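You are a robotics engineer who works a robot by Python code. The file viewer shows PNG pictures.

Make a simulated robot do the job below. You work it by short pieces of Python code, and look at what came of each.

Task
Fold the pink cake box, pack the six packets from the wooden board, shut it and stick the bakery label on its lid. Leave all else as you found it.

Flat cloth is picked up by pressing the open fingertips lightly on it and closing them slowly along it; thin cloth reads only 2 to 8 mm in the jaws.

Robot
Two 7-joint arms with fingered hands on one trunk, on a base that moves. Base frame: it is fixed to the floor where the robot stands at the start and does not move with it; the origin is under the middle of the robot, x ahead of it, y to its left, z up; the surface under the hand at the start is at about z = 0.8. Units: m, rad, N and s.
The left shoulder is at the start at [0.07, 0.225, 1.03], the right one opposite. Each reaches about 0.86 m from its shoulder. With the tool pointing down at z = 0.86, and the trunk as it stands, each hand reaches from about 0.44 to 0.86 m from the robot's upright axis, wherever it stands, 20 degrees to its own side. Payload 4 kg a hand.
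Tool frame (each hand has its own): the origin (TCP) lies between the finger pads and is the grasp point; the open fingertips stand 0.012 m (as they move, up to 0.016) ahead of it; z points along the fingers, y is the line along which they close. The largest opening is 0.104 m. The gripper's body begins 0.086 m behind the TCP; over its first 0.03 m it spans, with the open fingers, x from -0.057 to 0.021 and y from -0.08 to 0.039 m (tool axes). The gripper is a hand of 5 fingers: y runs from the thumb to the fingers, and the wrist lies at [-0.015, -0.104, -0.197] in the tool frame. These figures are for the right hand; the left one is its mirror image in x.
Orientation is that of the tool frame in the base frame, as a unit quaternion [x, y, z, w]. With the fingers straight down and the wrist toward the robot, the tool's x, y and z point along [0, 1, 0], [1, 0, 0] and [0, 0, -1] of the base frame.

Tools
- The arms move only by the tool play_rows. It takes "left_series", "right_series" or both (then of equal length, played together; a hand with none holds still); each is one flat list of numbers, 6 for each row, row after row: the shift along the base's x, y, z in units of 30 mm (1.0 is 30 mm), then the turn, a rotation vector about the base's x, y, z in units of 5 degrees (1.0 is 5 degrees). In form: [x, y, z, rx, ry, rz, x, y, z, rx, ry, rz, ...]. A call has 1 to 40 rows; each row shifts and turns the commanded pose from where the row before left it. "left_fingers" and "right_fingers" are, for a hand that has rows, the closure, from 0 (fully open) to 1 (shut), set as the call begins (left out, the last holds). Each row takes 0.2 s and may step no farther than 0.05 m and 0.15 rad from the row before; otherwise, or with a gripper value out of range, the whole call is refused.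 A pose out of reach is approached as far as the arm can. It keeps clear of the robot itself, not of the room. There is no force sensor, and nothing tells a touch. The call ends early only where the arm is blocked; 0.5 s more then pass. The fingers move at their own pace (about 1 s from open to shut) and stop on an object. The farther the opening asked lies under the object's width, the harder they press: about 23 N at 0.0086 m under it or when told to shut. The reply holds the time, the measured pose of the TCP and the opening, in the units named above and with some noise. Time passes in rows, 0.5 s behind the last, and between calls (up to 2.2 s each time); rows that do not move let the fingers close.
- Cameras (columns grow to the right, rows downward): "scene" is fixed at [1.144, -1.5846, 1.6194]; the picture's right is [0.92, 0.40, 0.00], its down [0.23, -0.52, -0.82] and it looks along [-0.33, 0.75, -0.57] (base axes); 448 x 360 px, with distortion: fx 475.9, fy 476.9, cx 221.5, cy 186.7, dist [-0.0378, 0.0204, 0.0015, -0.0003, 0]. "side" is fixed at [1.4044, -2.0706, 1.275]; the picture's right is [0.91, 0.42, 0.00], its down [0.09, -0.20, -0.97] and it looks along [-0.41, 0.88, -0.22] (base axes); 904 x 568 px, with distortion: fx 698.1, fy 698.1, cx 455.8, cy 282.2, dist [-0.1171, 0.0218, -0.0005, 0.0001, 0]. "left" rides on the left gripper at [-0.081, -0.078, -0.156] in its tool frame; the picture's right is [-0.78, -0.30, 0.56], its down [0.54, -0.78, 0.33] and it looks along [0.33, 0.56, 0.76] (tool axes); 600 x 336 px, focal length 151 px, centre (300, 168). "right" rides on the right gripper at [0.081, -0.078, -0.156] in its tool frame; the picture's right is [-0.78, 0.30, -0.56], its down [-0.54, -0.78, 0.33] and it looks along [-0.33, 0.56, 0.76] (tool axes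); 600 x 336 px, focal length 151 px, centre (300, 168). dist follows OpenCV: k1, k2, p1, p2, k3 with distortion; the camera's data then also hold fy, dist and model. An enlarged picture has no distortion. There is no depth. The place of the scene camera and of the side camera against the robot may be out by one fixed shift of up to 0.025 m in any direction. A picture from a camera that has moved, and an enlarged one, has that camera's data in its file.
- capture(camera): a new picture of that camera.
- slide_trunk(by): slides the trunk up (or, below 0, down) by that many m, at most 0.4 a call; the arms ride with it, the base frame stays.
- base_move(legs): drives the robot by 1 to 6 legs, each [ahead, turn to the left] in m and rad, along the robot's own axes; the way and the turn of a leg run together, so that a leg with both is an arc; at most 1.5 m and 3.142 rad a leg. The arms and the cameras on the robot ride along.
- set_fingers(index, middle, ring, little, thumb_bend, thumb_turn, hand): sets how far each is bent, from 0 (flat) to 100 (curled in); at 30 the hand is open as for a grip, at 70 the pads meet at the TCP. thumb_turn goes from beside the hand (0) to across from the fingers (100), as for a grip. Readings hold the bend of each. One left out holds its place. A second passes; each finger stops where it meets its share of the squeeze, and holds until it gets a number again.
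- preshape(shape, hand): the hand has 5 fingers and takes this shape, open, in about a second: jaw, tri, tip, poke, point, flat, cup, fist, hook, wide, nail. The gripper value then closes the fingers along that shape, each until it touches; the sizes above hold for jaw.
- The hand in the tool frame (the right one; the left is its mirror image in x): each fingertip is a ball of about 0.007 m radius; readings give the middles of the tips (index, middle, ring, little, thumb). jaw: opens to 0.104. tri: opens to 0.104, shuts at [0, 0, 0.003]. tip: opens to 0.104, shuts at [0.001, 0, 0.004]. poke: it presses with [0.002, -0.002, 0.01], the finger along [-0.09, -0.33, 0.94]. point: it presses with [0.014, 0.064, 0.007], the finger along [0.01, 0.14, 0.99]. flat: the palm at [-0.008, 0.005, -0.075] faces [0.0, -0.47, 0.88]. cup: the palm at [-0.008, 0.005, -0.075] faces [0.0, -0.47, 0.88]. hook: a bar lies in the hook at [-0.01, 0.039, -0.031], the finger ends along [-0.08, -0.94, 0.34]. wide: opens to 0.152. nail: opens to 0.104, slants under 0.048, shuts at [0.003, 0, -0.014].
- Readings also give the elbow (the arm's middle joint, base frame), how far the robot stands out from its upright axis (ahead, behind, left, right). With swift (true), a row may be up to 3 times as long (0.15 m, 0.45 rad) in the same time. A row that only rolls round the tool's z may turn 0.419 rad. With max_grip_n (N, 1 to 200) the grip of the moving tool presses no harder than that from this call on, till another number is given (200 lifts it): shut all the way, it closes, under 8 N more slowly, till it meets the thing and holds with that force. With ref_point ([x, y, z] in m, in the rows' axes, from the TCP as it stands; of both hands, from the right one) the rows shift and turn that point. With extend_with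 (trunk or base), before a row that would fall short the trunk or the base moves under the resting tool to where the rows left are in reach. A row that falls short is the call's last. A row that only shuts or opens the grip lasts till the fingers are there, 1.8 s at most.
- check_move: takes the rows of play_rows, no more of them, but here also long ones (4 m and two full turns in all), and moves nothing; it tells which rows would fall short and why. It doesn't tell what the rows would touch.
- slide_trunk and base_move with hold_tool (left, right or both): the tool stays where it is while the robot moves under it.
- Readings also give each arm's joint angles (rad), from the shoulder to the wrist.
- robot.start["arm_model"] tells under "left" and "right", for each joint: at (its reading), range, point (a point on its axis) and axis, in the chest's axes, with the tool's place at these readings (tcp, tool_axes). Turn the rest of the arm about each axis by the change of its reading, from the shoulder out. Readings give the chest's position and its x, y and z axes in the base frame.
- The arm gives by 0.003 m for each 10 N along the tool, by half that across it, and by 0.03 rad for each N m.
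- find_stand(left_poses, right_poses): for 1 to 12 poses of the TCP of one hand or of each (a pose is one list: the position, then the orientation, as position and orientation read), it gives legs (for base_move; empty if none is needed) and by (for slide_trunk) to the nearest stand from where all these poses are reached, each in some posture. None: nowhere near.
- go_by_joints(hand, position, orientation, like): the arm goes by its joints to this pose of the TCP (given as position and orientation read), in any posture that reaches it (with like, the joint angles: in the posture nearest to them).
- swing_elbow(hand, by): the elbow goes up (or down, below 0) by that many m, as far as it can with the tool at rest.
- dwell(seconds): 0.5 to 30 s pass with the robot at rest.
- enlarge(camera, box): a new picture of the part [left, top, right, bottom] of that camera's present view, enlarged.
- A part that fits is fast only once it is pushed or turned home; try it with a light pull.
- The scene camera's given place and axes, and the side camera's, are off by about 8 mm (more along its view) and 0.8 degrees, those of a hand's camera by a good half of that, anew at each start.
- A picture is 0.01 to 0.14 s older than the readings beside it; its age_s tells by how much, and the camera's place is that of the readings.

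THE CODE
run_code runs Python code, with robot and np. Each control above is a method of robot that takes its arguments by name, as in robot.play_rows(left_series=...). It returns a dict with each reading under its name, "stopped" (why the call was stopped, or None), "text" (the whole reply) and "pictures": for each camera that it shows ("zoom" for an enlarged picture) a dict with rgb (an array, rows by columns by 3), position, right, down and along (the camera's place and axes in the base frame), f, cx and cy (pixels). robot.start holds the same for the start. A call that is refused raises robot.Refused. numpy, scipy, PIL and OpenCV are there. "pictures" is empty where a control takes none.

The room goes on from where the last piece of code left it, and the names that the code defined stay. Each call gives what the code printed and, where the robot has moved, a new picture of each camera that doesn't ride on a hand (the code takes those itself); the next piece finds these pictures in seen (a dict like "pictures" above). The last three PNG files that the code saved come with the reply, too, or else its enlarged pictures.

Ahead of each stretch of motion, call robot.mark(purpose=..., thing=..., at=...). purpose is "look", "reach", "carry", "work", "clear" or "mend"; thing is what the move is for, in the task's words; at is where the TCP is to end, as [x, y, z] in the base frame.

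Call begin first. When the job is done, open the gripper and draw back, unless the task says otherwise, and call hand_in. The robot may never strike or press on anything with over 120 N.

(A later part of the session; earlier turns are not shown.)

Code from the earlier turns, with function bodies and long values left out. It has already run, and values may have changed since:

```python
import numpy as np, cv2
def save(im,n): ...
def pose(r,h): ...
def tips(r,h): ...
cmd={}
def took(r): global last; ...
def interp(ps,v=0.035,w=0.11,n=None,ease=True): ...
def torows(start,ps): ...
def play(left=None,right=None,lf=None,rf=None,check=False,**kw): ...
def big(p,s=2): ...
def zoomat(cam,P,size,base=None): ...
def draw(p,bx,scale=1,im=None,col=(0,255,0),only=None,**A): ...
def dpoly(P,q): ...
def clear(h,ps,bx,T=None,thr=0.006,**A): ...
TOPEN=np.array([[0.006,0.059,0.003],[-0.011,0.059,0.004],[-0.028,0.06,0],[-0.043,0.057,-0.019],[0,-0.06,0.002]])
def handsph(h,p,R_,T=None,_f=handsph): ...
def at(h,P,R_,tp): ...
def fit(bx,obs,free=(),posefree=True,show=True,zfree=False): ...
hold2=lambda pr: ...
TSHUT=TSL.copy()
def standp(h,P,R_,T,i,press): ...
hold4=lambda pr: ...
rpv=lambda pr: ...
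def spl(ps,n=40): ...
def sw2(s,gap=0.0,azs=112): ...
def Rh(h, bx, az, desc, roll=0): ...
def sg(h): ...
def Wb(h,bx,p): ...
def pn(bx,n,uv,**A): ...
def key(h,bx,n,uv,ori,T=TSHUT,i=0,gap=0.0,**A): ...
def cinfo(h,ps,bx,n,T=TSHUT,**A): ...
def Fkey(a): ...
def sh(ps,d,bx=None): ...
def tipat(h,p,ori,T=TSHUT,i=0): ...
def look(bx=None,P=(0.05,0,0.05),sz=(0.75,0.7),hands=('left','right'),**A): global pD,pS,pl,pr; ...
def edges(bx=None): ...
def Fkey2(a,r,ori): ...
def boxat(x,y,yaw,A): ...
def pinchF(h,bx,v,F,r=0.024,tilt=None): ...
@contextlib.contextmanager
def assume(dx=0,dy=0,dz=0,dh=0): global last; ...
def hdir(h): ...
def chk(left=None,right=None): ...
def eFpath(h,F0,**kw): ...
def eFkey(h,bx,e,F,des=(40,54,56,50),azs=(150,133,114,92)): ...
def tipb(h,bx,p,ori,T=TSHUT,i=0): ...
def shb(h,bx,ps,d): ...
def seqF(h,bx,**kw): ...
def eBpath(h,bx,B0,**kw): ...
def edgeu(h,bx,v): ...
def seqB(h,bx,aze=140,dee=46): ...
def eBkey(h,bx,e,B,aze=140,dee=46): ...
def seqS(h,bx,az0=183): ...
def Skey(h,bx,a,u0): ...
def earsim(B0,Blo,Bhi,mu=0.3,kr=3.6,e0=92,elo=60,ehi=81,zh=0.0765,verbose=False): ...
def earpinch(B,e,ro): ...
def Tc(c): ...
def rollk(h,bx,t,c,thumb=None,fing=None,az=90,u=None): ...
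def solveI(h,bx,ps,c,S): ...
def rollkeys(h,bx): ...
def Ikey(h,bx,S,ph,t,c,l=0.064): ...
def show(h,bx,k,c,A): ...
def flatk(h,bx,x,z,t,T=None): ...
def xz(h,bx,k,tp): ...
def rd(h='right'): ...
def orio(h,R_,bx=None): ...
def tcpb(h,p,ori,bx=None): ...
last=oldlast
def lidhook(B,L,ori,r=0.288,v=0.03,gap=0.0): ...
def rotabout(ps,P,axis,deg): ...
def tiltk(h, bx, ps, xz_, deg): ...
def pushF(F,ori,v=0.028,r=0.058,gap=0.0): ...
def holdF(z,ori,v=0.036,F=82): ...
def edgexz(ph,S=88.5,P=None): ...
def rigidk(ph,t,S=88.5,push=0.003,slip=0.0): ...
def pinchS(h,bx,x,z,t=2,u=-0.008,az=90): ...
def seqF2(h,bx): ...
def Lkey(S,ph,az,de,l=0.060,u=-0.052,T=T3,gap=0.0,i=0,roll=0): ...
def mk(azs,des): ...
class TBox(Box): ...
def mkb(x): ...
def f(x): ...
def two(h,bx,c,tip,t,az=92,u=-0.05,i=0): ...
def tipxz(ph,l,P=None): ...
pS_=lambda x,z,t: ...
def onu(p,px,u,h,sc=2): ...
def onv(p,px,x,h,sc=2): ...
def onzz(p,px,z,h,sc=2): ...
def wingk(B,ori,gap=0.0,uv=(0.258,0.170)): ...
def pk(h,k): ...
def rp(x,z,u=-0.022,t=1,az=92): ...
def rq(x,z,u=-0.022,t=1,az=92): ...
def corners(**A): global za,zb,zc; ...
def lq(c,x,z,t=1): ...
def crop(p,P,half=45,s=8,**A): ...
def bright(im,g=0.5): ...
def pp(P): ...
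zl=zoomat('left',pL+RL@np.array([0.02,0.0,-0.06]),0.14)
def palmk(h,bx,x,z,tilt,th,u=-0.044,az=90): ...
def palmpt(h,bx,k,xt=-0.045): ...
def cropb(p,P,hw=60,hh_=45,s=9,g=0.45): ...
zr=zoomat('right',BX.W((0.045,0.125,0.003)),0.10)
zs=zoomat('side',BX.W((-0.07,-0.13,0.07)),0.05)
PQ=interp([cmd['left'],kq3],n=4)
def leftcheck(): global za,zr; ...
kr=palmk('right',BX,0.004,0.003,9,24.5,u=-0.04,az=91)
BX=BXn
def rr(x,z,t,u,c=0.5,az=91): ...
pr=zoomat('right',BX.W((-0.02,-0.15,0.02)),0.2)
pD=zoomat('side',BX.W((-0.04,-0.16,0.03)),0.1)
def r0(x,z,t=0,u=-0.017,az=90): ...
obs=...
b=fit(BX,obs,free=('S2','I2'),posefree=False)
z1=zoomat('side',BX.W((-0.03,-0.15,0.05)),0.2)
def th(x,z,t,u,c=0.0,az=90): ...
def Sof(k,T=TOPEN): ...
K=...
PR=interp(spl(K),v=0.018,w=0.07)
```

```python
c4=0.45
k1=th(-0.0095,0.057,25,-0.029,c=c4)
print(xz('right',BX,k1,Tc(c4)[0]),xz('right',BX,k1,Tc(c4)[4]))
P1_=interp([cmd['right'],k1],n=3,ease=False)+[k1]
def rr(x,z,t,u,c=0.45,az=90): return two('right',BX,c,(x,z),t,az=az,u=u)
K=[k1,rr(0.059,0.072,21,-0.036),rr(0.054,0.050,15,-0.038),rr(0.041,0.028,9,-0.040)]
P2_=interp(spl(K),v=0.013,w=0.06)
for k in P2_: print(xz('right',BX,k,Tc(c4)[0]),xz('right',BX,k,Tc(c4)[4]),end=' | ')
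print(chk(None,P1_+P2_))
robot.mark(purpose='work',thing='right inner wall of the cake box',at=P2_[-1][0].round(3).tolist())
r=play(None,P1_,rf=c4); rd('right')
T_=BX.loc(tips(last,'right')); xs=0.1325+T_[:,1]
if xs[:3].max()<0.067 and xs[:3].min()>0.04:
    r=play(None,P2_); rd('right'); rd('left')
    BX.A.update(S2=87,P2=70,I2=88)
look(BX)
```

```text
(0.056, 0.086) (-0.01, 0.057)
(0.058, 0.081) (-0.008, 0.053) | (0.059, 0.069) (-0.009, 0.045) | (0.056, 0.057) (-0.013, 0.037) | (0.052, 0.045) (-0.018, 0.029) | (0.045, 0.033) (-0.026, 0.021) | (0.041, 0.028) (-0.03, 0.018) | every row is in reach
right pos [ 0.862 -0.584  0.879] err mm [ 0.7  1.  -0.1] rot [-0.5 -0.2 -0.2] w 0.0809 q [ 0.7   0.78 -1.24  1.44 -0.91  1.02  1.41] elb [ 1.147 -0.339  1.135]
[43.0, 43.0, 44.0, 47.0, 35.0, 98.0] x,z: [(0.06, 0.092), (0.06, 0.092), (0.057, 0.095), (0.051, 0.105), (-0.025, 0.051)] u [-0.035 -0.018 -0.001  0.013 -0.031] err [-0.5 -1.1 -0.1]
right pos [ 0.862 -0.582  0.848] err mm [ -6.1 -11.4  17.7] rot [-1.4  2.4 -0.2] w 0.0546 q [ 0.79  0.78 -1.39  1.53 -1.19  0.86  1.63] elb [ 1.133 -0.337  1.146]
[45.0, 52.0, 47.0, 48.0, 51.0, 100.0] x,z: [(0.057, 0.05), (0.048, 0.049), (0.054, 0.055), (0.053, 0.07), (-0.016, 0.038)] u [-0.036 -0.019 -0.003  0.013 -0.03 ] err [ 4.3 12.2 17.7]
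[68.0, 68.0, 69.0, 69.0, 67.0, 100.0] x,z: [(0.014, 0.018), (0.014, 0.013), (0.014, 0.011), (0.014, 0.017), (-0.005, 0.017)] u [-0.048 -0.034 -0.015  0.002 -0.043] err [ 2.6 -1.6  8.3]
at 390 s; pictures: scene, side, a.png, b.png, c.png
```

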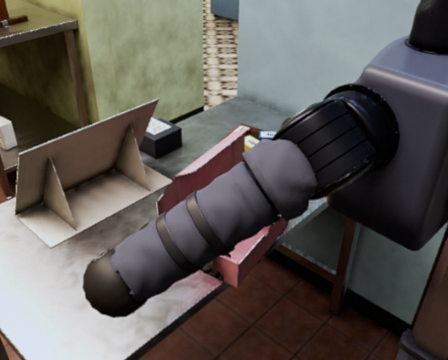

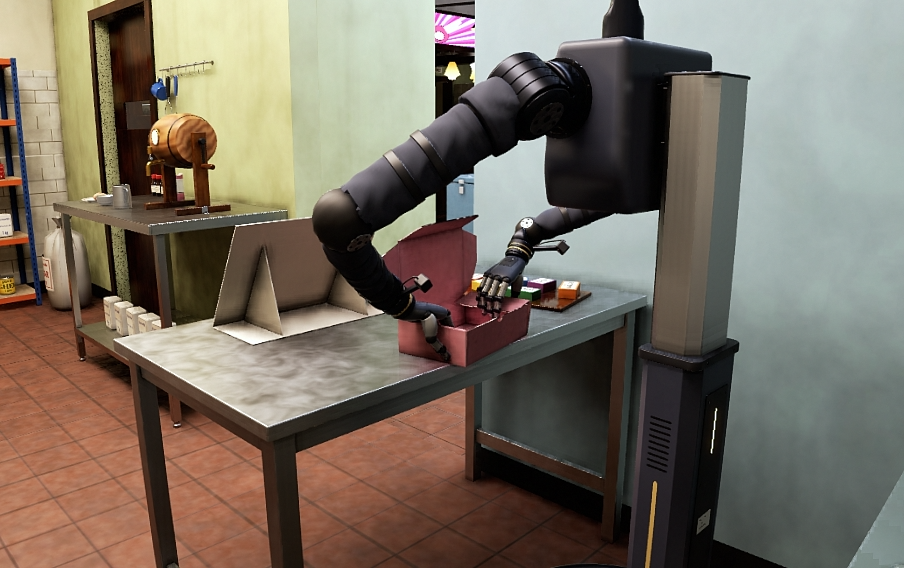

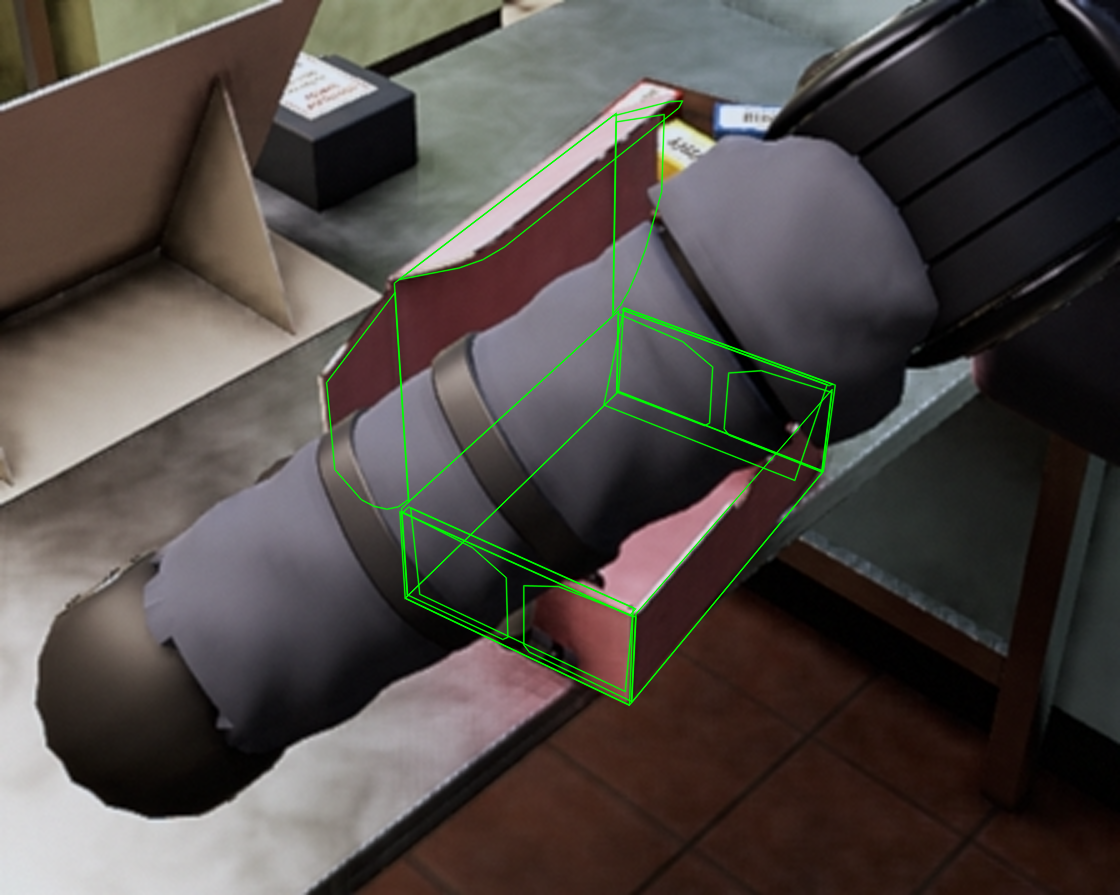

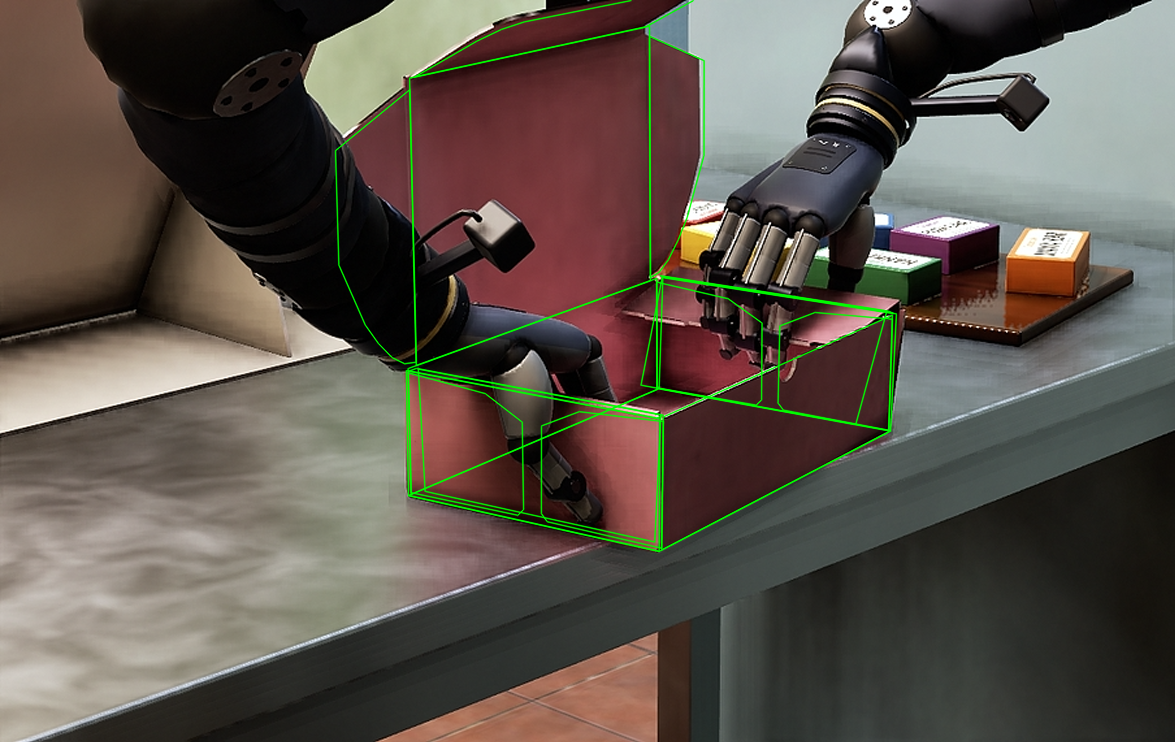

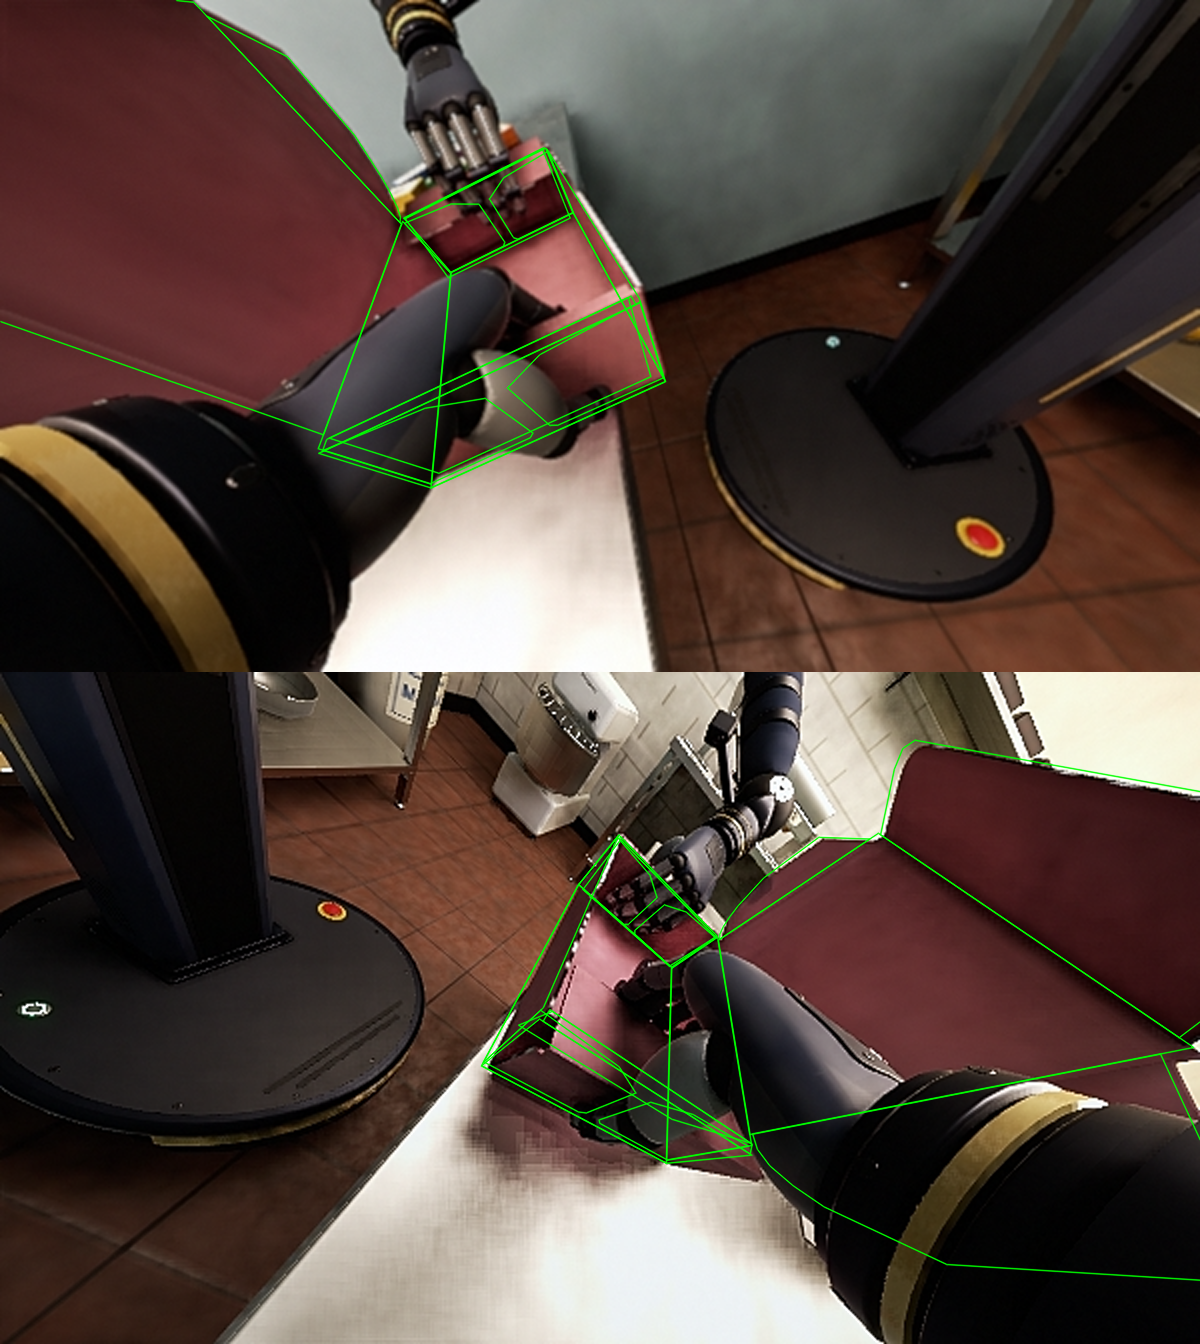

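```python
ca=0.15
K=[cmd['right'],th(-0.018,0.038,11,-0.031,c=ca),th(-0.012,0.047,19,-0.031,c=ca),th(-0.0085,0.056,26,-0.031,c=ca)]
PA=interp(K[:2],n=2,ease=False)+interp(spl(K[1:]),n=4)
for k in PA: print(xz('right',BX,k,Tc(ca)[0]),xz('right',BX,k,Tc(ca)[4]),end=' | ')
k1=th(-0.008,0.058,27,-0.031,c=c4)
P1_=interp([PA[-1],k1],n=6,ease=False)+[k1]
print(chk(None,PA+P1_))
robot.mark(purpose='mend',thing='right inner wall of the cake box',at=k1[0].round(3).tolist())
r=play(None,PA,rf=ca); rd('right')
T_=BX.loc(tips(last,'right'))
if T_[:3,2].min()>0.092:
    r=play(None,P1_,rf=c4); rd('right')
BX.A.update(S2=89,P2=42,I2=55)
look(BX)
```

```text
(0.07, 0.044) (-0.032, 0.027) | (0.083, 0.057) (-0.018, 0.038) | (0.084, 0.064) (-0.016, 0.041) | (0.086, 0.078) (-0.012, 0.046) | (0.085, 0.093) (-0.01, 0.053) | (0.084, 0.1) (-0.009, 0.056) | every row is in reach
right pos [ 0.86  -0.6    0.885] err mm [-0.6  0.9  1.5] rot [-0.4 -0.1 -0.1] w 0.0897 q [ 0.7   0.78 -1.24  1.48 -0.92  0.99  1.44] elb [ 1.149 -0.341  1.132]
[36.0, 36.0, 36.0, 36.0, 35.0, 97.0] x,z: [(0.082, 0.103), (0.084, 0.104), (0.082, 0.107), (0.074, 0.121), (-0.013, 0.056)] u [-0.036 -0.02  -0.001  0.013 -0.032] err [ 0.7 -0.8  1.5]
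right pos [ 0.862 -0.587  0.881] err mm [-0.4 -0.2  0.2] rot [-0.3 -0.1 -0.5] w 0.0595 q [ 0.69  0.78 -1.23  1.44 -0.88  1.03  1.38] elb [ 1.151 -0.341  1.132]
[48.0, 48.0, 48.0, 48.0, 46.0, 100.0] x,z: [(0.056, 0.092), (0.055, 0.092), (0.054, 0.097), (0.05, 0.107), (-0.011, 0.059)] u [-0.036 -0.019 -0.002  0.012 -0.032] err [0.4 0.3 0.2]
at 394 s; pictures: scene, side, a.png, b.png, c.png
```

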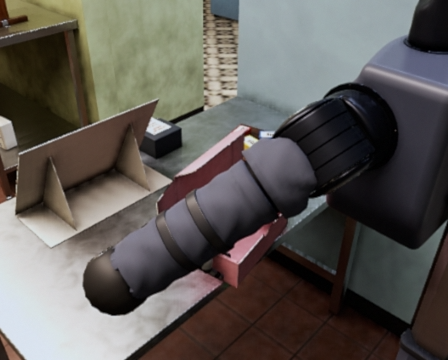

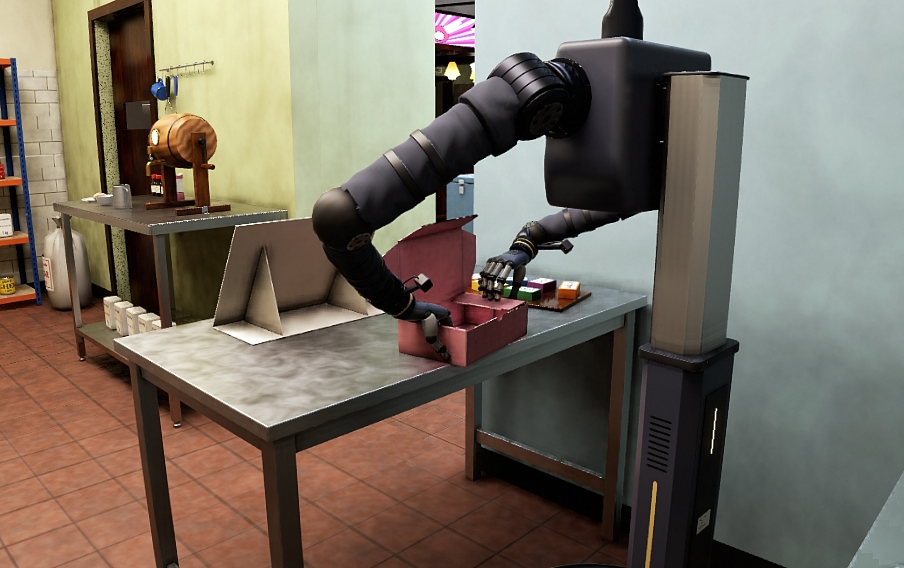

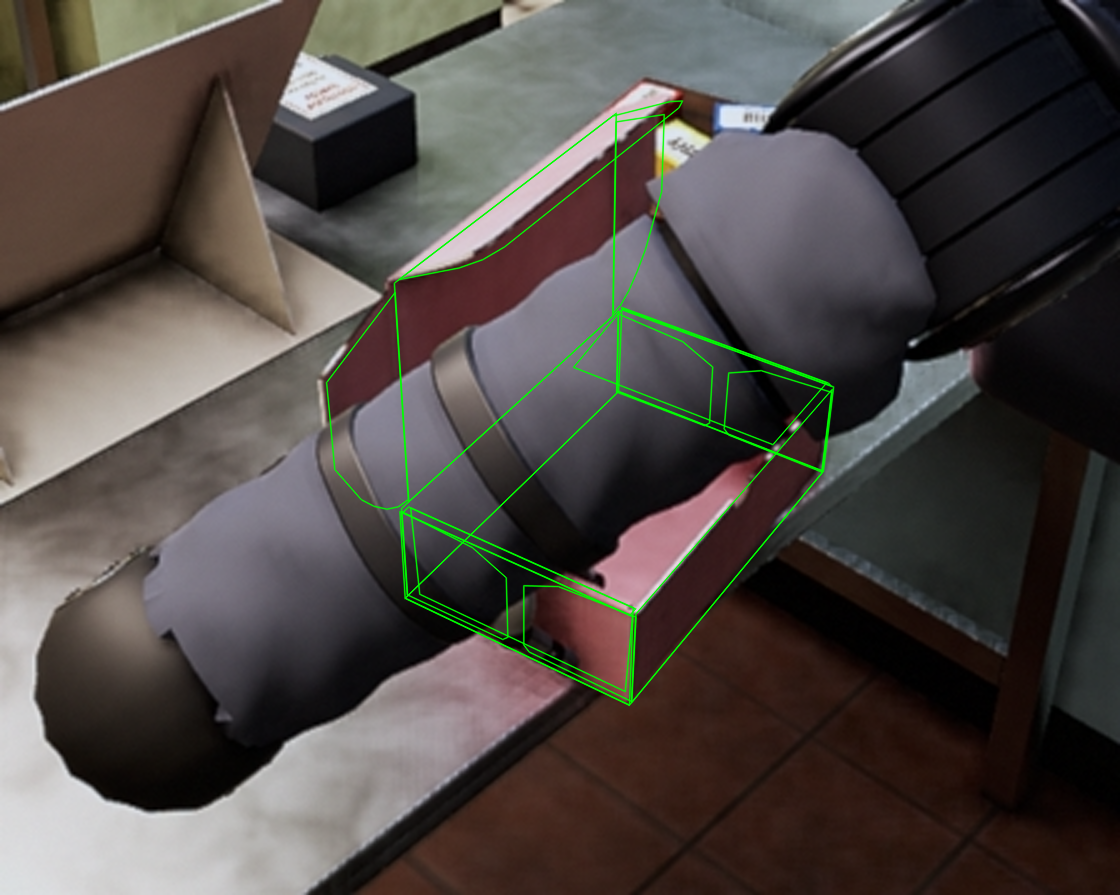

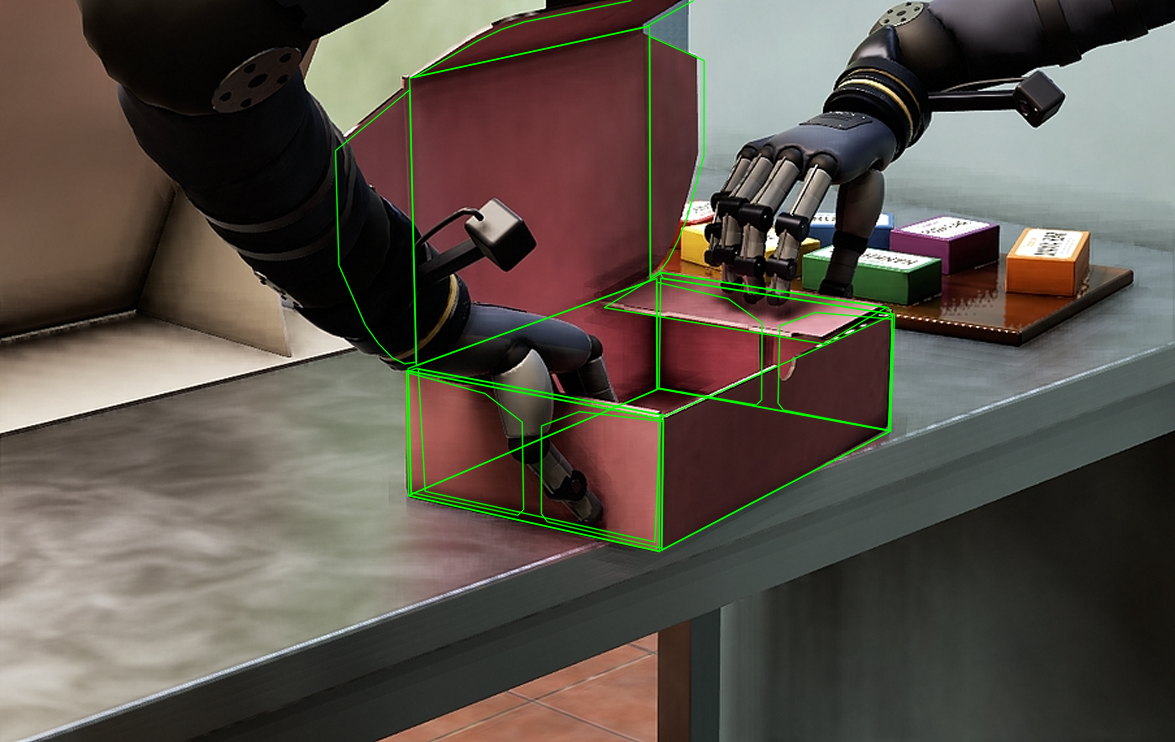

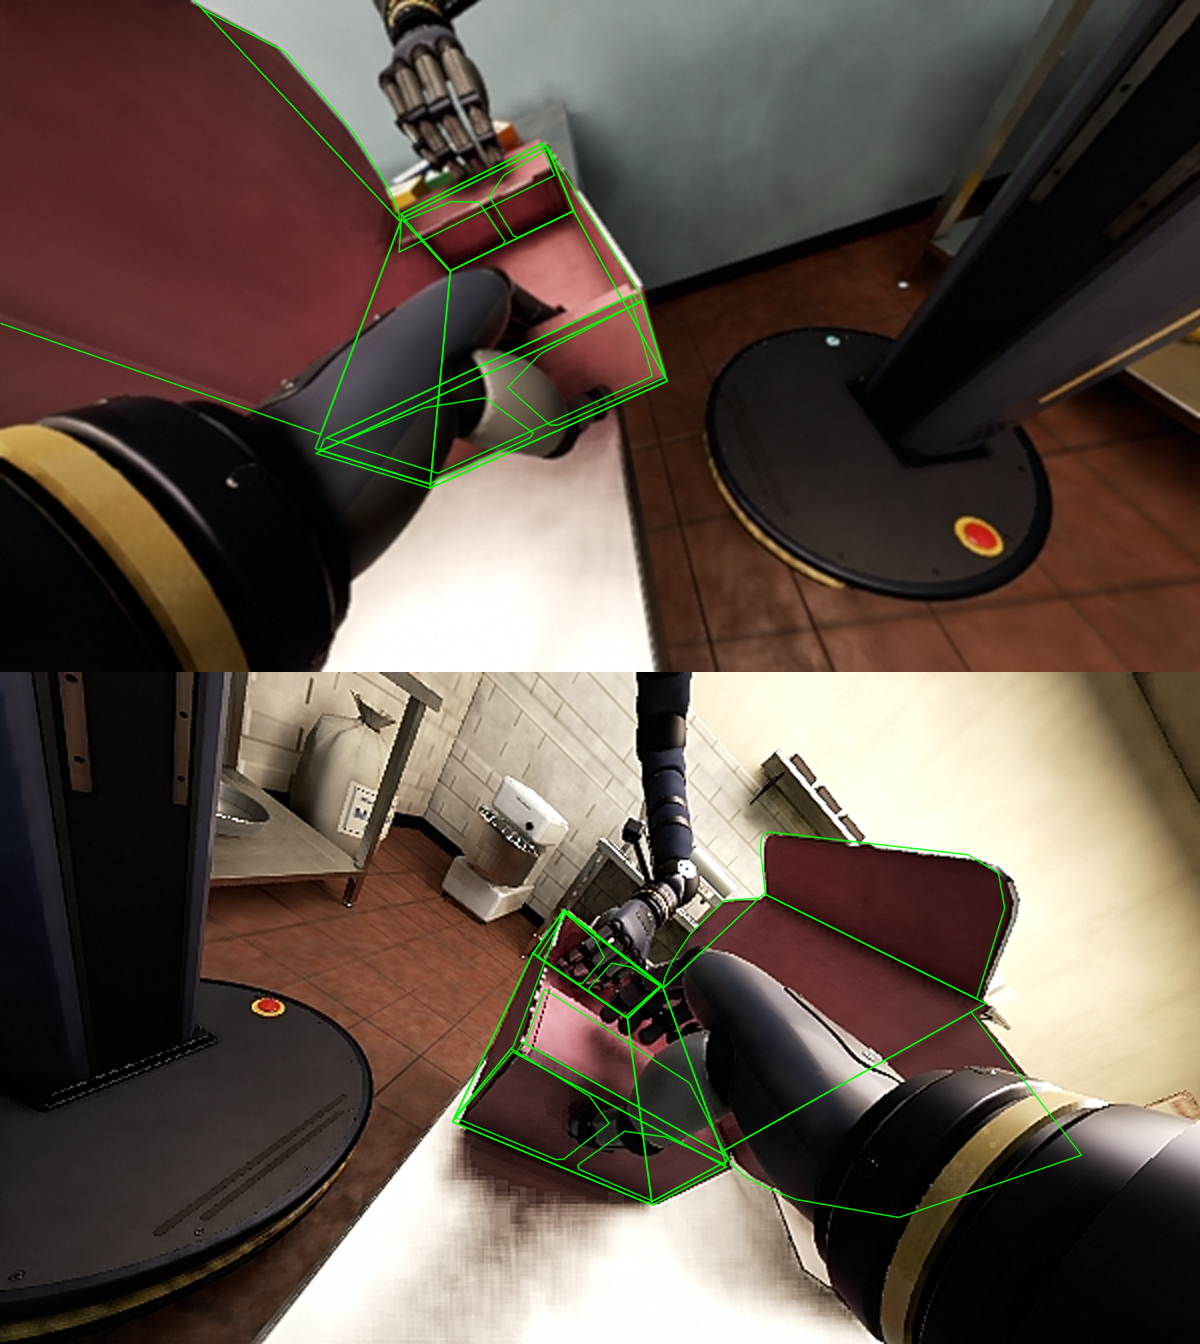

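```python
c6=0.6
def tr(z,t,u,x=-0.008): return th(x,z,t,u,c=c6)
K=[cmd['right'],tr(0.056,24,-0.031),tr(0.044,18,-0.033),tr(0.031,13,-0.035),tr(0.019,9,-0.036,-0.009)]
PA=interp(K[:2],n=3,ease=False)+interp(spl(K[1:]),n=7)
for k in PA: print(xz('right',BX,k,Tc(c6)[0]),xz('right',BX,k,Tc(c6)[4]),end=' | ')
kp=palmk('right',BX,0.003,0.020,9,4,u=-0.036,az=90)
PB=interp([PA[-1],kp],n=5,ease=False)+[kp]
print(chk(None,PA+PB))
robot.mark(purpose='work',thing='right inner wall of the cake box',at=kp[0].round(3).tolist())
r=play(None,PA,rf=c6); rd('right')
e=(pose(last,'right')[0]-cmd['right'][0])@BX.R
if abs(e[2])<0.007 and abs(e[1])<0.008:
    r=play(None,PB,rf=1.0); rd('right'); rd('left')
    BX.A.update(S2=90,P2=75,I2=105)
look(BX)
```

```text
(0.047, 0.083) (-0.003, 0.06) | (0.046, 0.081) (-0.006, 0.058) | (0.044, 0.078) (-0.008, 0.056) | (0.044, 0.074) (-0.008, 0.054) | (0.045, 0.067) (-0.008, 0.049) | (0.046, 0.06) (-0.008, 0.043) | (0.047, 0.051) (-0.008, 0.037) | (0.047, 0.042) (-0.008, 0.03) | (0.047, 0.032) (-0.009, 0.023) | (0.047, 0.027) (-0.009, 0.019) | every row is in reach
right pos [ 0.868 -0.585  0.831] err mm [-0.5 -1.2  0.7] rot [-0.3  0.3 -0.5] w 0.0361 q [ 0.78  0.76 -1.42  1.52 -1.23  0.84  1.67] elb [ 1.132 -0.34   1.142]
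[59.0, 59.0, 63.0, 62.0, 55.0, 100.0] x,z: [(0.042, 0.03), (0.041, 0.03), (0.036, 0.033), (0.036, 0.044), (-0.008, 0.022)] u [-0.042 -0.025 -0.007  0.007 -0.036] err [0.3 1.3 0.7]
right pos [ 0.87  -0.571  0.826] err mm [-0.2 -2.4  4.6] rot [-0.6  0.3 -0.2] w 0.015 q [ 0.79  0.74 -1.41  1.43 -1.18  0.93  1.64] elb [ 1.125 -0.34   1.142]
[69.0, 68.0, 67.0, 68.0, 62.0, 100.0] x,z: [(0.016, 0.023), (0.016, 0.023), (0.017, 0.026), (0.015, 0.036), (-0.008, 0.021)] u [-0.041 -0.025 -0.009  0.007 -0.036] err [-0.2  2.4  4.6]
[68.0, 68.0, 69.0, 69.0, 67.0, 100.0] x,z: [(0.014, 0.018), (0.015, 0.013), (0.015, 0.011), (0.015, 0.016), (-0.004, 0.015)] u [-0.047 -0.033 -0.014  0.003 -0.043] err [ 3.2 -2.4  7.8]
at 398 s; pictures: scene, side, a.png, b.png, c.png
```

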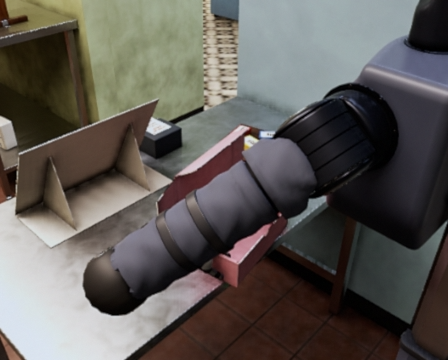

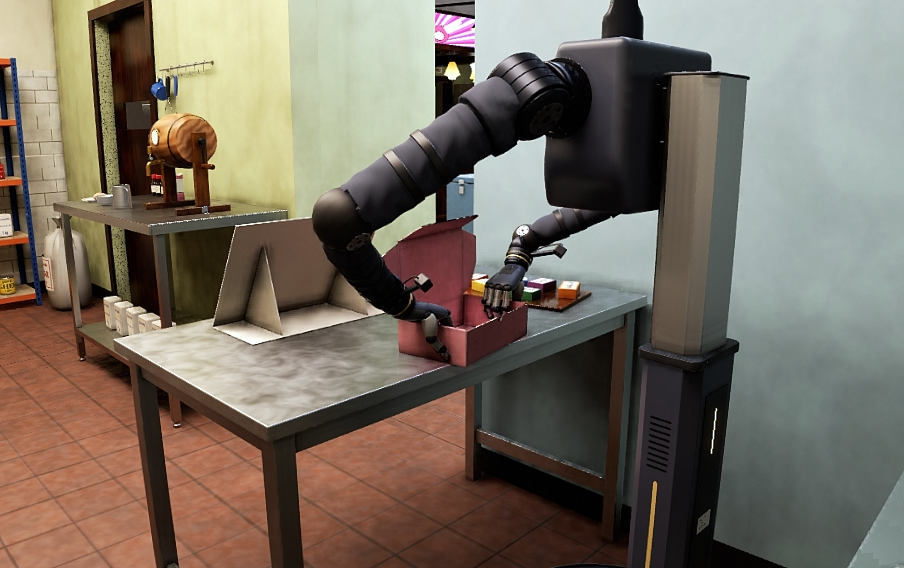

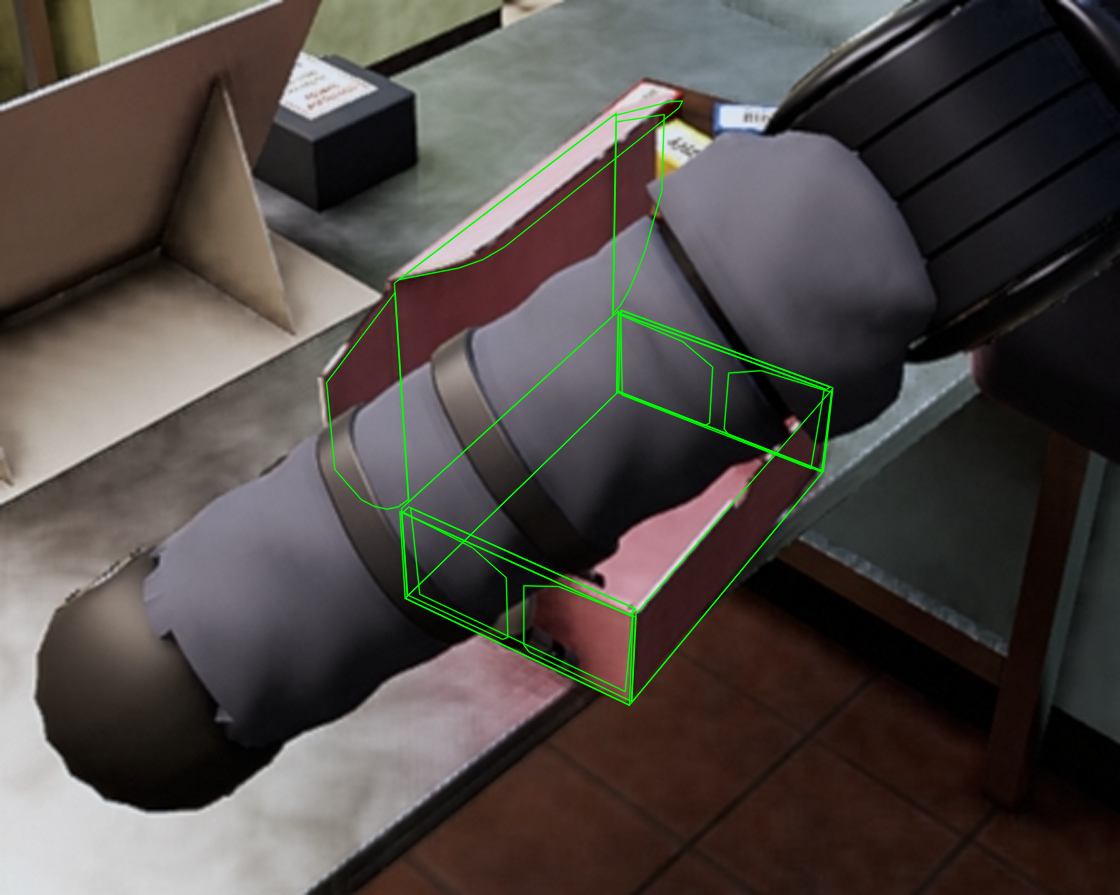

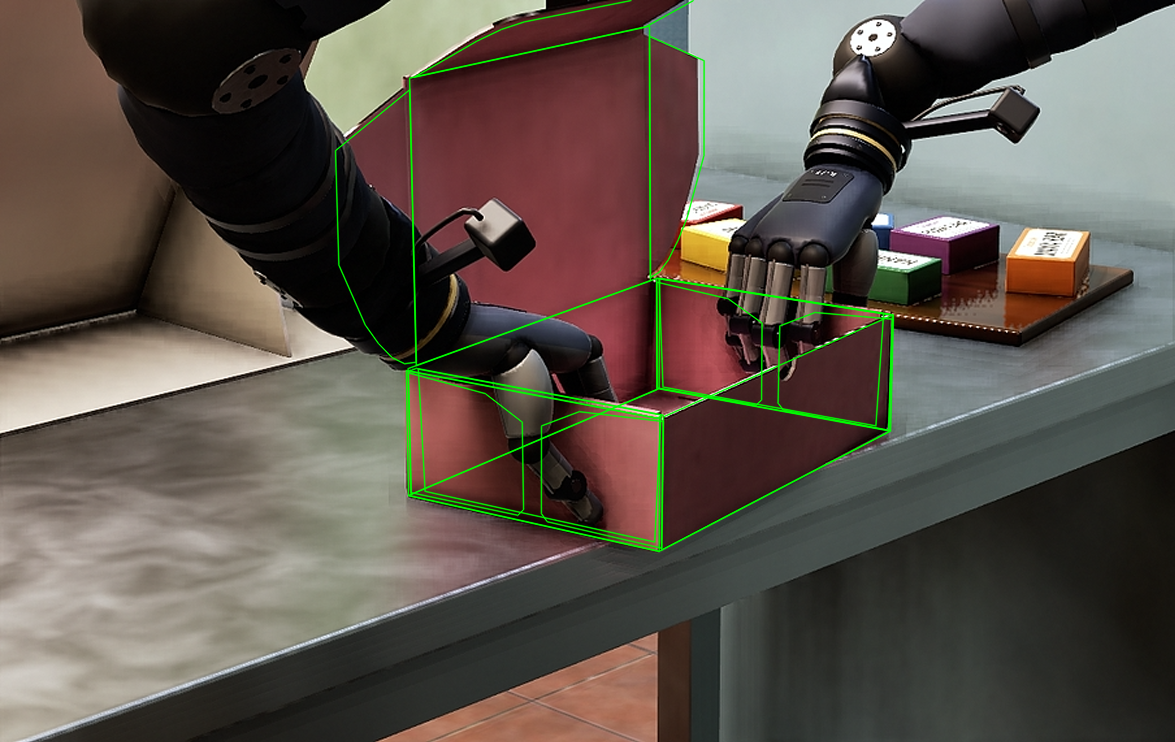

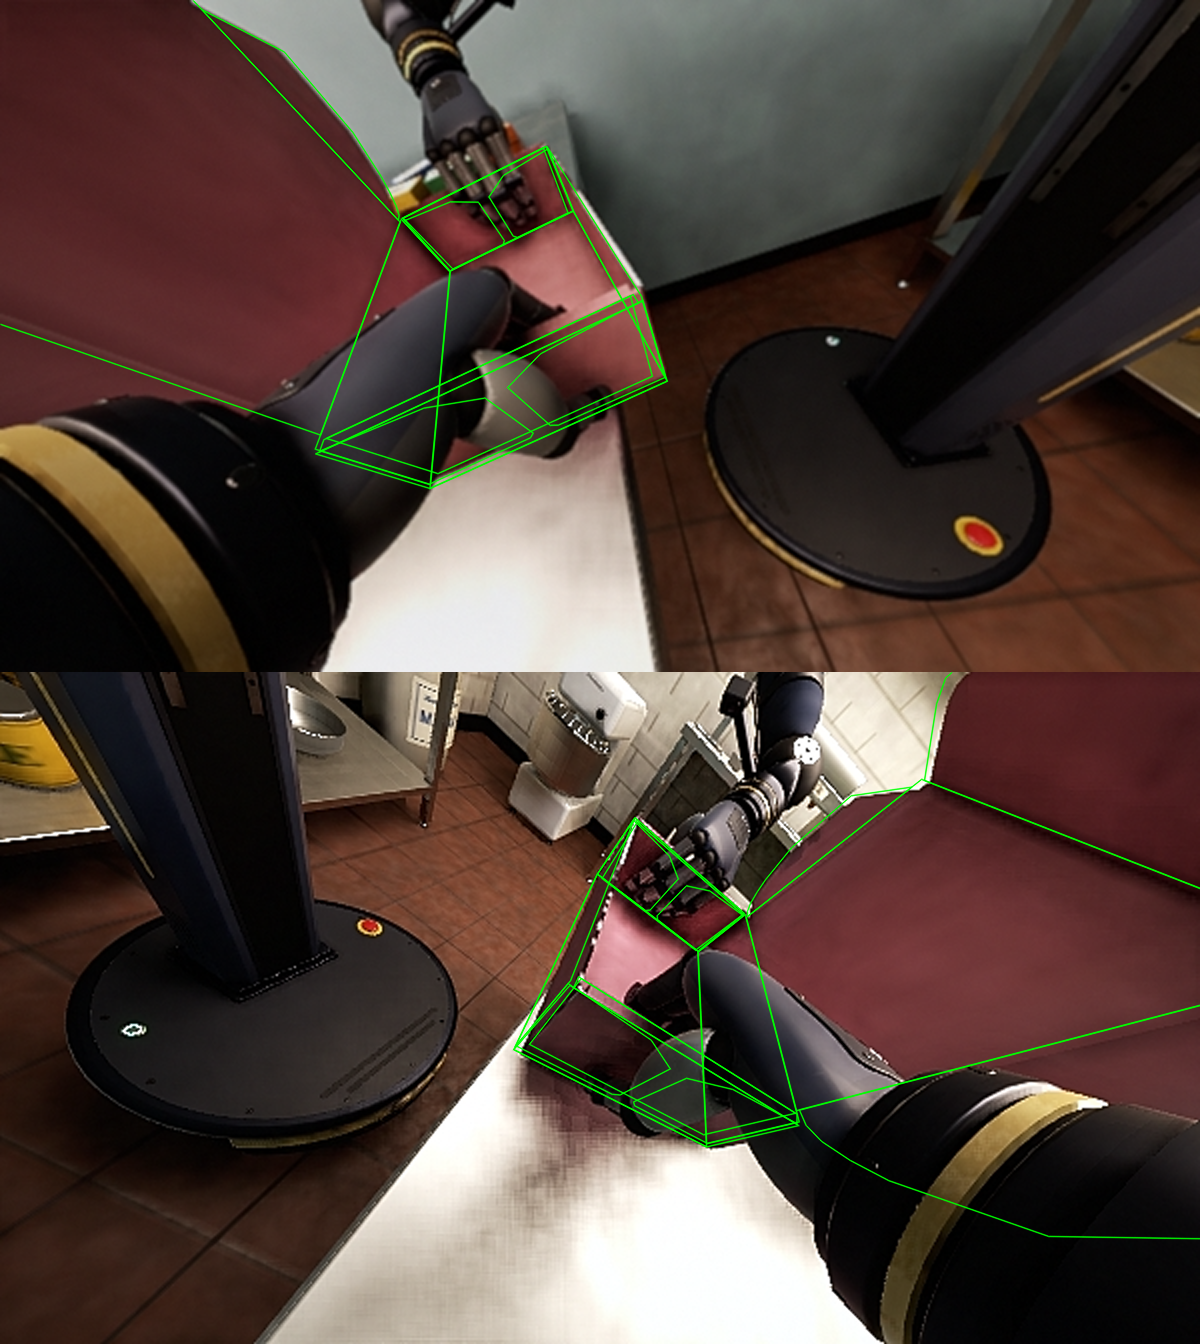

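```python
def rightcheck():
    global zl,zr,zs
    zl=zoomat('left',BX.W((0.03,-0.125,0.02)),0.10); save(bright(big(zl,1.9),0.55),'a')
    zr=zoomat('right',BX.W((-0.075,-0.13,0.07)),0.06); save(bright(big(zr,1.6),0.6),'b')
    zs=zoomat('side',BX.W((0.0,-0.13,0.06)),0.06)
    save(np.vstack([np.hstack([cropb(zs,BX.W((0.075,-0.13,0.07)),35,30,8,0.6),cropb(zs,BX.W((-0.075,-0.13,0.07)),35,30,8,0.6)]),cropb(zs,BX.W((0.045,-0.126,0.005)),70,30,8,0.5)]),'c')
rightcheck()
```

```text
at 398 s; pictures: a.png, b.png, c.png
```

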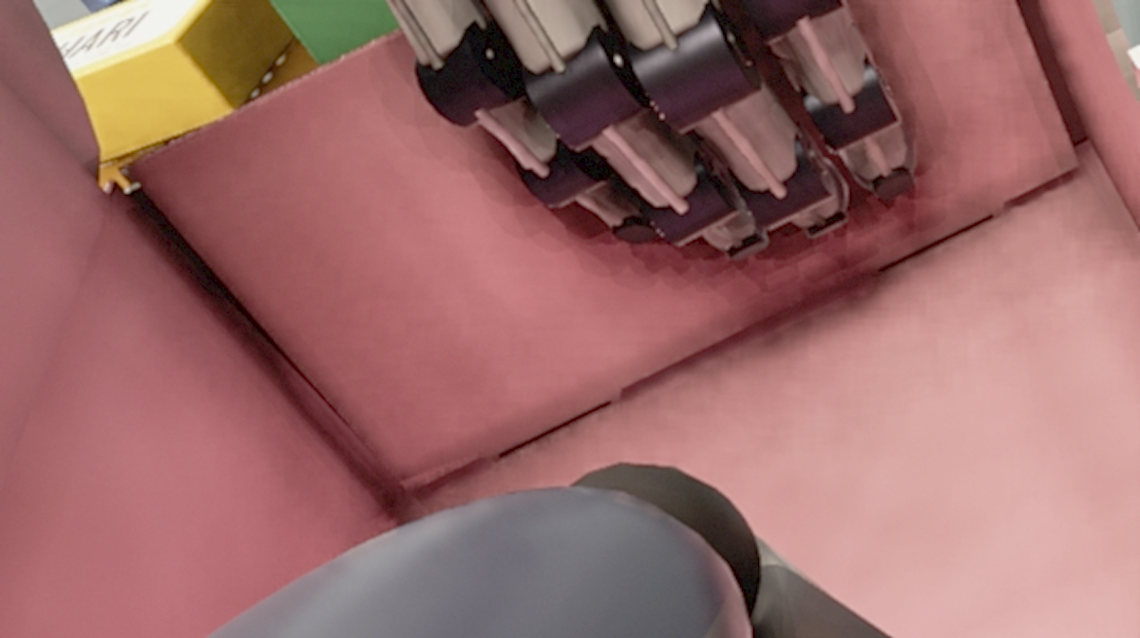

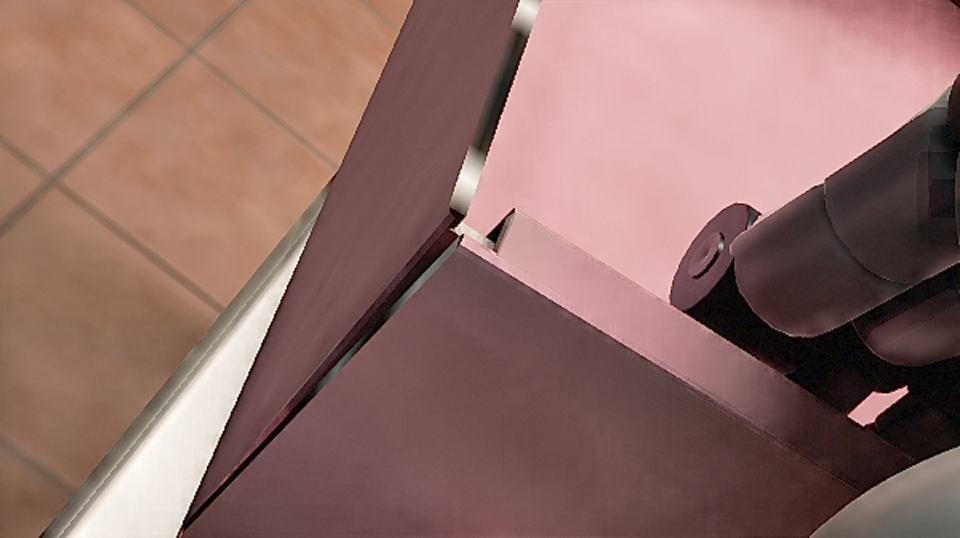

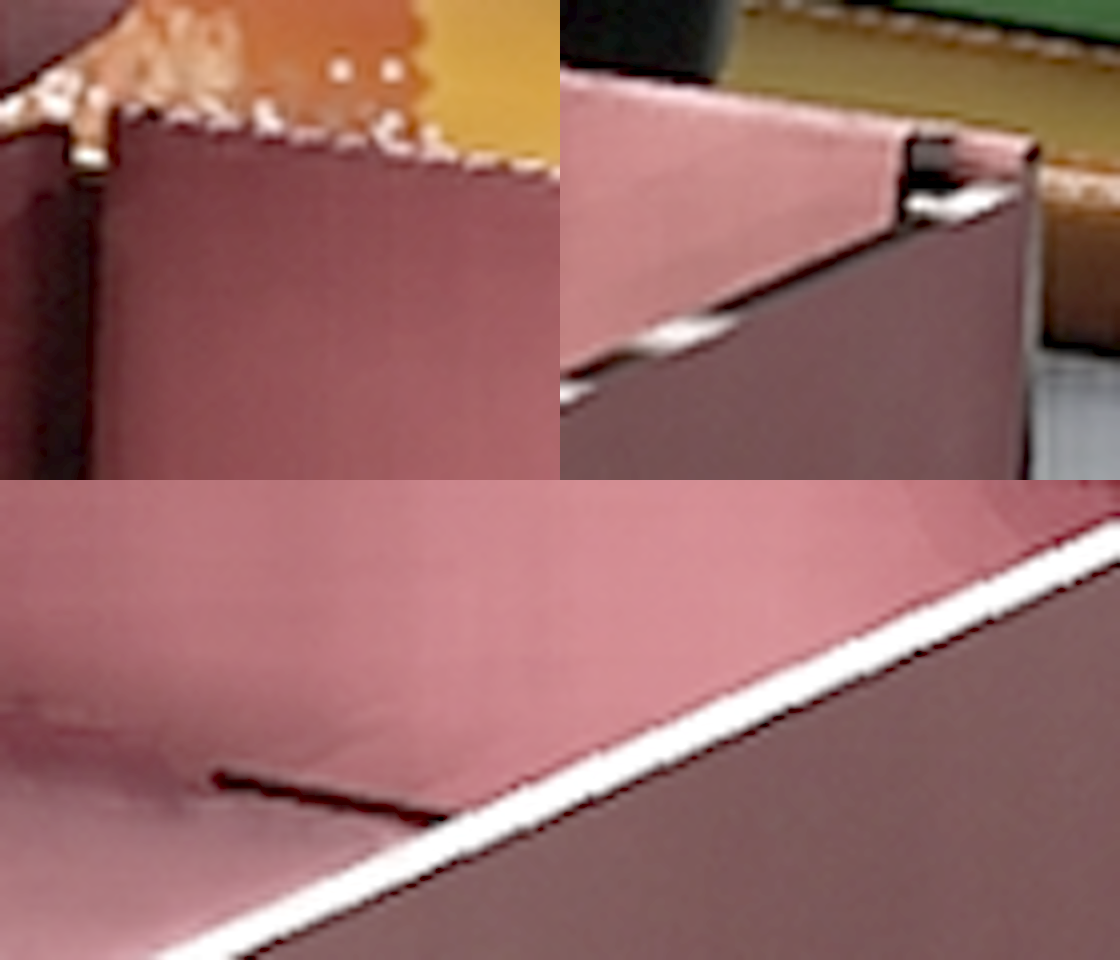

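```python
r=took(robot.capture(camera='left')); rd('right'); print(last['right_gripper_width'],last['t'] if 't' in last else '')
kr=palmk('right',BX,0.003,0.003,9,24.5,u=-0.038,az=90)
print(palmpt('right',BX,kr),palmpt('right',BX,pose(last,'right')))
kr_act=palmk('right',BX,0.003,0.017,9,20,u=-0.038,az=90)
print({k:v for k,v in clear('right',kr_act,BX,None,0.025).items() if k[0] in 'BLTWbt'})
PQ=interp([cmd['right'],kr],w=0.05); print(len(PQ),chk(None,PQ))
print(BX.loc(kr_act[0]+kr_act[1]@np.array([-0.015,-0.104,-0.197])))
```

```text
Traceback (most recent call last):
  File "code215", line 1, in <module>
    r=took(robot.capture(camera='left')); rd('right'); print(last['right_gripper_width'],last['t'] if 't' in last else '')
                                          ~~^^^^^^^^^
  File "code121", line 2, in rd
    T=BX.loc(tips(last,h)); print(last[h+'_bend'],'x,z:',[(round(float(0.1325-sg(h)*p[1]),3),round(float(p[2]),3)) for p in T],'u',T[:,0].round(3),'err',((pose(last,h)[0]-cmd[h][0])@BX.R*1000).round(1))
             ~~~~^^^^^^^^
  File "code10", line 4, in tips
    p,Rm=pose(r,h); return p+np.array(r[h+'_fingertips'])@Rm.T
         ~~~~^^^^^
  File "code10", line 2, in pose
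    def pose(r,h): return np.array(r[h+'_position']),Rot.from_quat(r[h+'_orientation']).as_matrix()
                                   ~^^^^^^^^^^^^^^^
KeyError: 'right_position'
at 398 s; pictures: none, as the robot has not moved
```

```python
kr=palmk('right',BX,0.003,0.003,9,24.5,u=-0.038,az=90)
print(palmpt('right',BX,kr))
kr_act=palmk('right',BX,0.003,0.017,9,20,u=-0.038,az=90)
print({k:v for k,v in clear('right',kr_act,BX,TSHUT,0.025).items() if k[0] in 'BLTWbt'})
PQ=interp([cmd['right'],kr],w=0.05)
rc=robot.check_move(right_series=torows(cmd['right'],PQ)); print(len(PQ),list(rc.keys()),rc['text'][:1500])
print(BX.loc(kr_act[0]+kr_act[1]@np.array([-0.015,-0.104,-0.197])))
```

```text
(array([ 0.033, -0.128,  0.05 ]), np.float64(0.013))
{'base:f3tip': 6, 'base:thtip': 8, 'base:f1tip': 3, 'base:f2tip': 0, 'base:f2': 17, 'base:f3': 21, 'base:f0tip': 8, 'base:f1': 20, 'table:f2tip': 2}
9 ['stopped', 'text', 'every row is in reach', 'right fingertips at the last pose, as now bent (base frame)', 'pictures'] every row is in reach
right fingertips at the last pose, as now bent (base frame): [[0.875, -0.579, 0.806], [0.86, -0.578, 0.8], [0.845, -0.576, 0.797], [0.828, -0.571, 0.8], [0.876, -0.555, 0.802]]
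[ 0.037 -0.263  0.179]
at 398 s; pictures: scene, side
```

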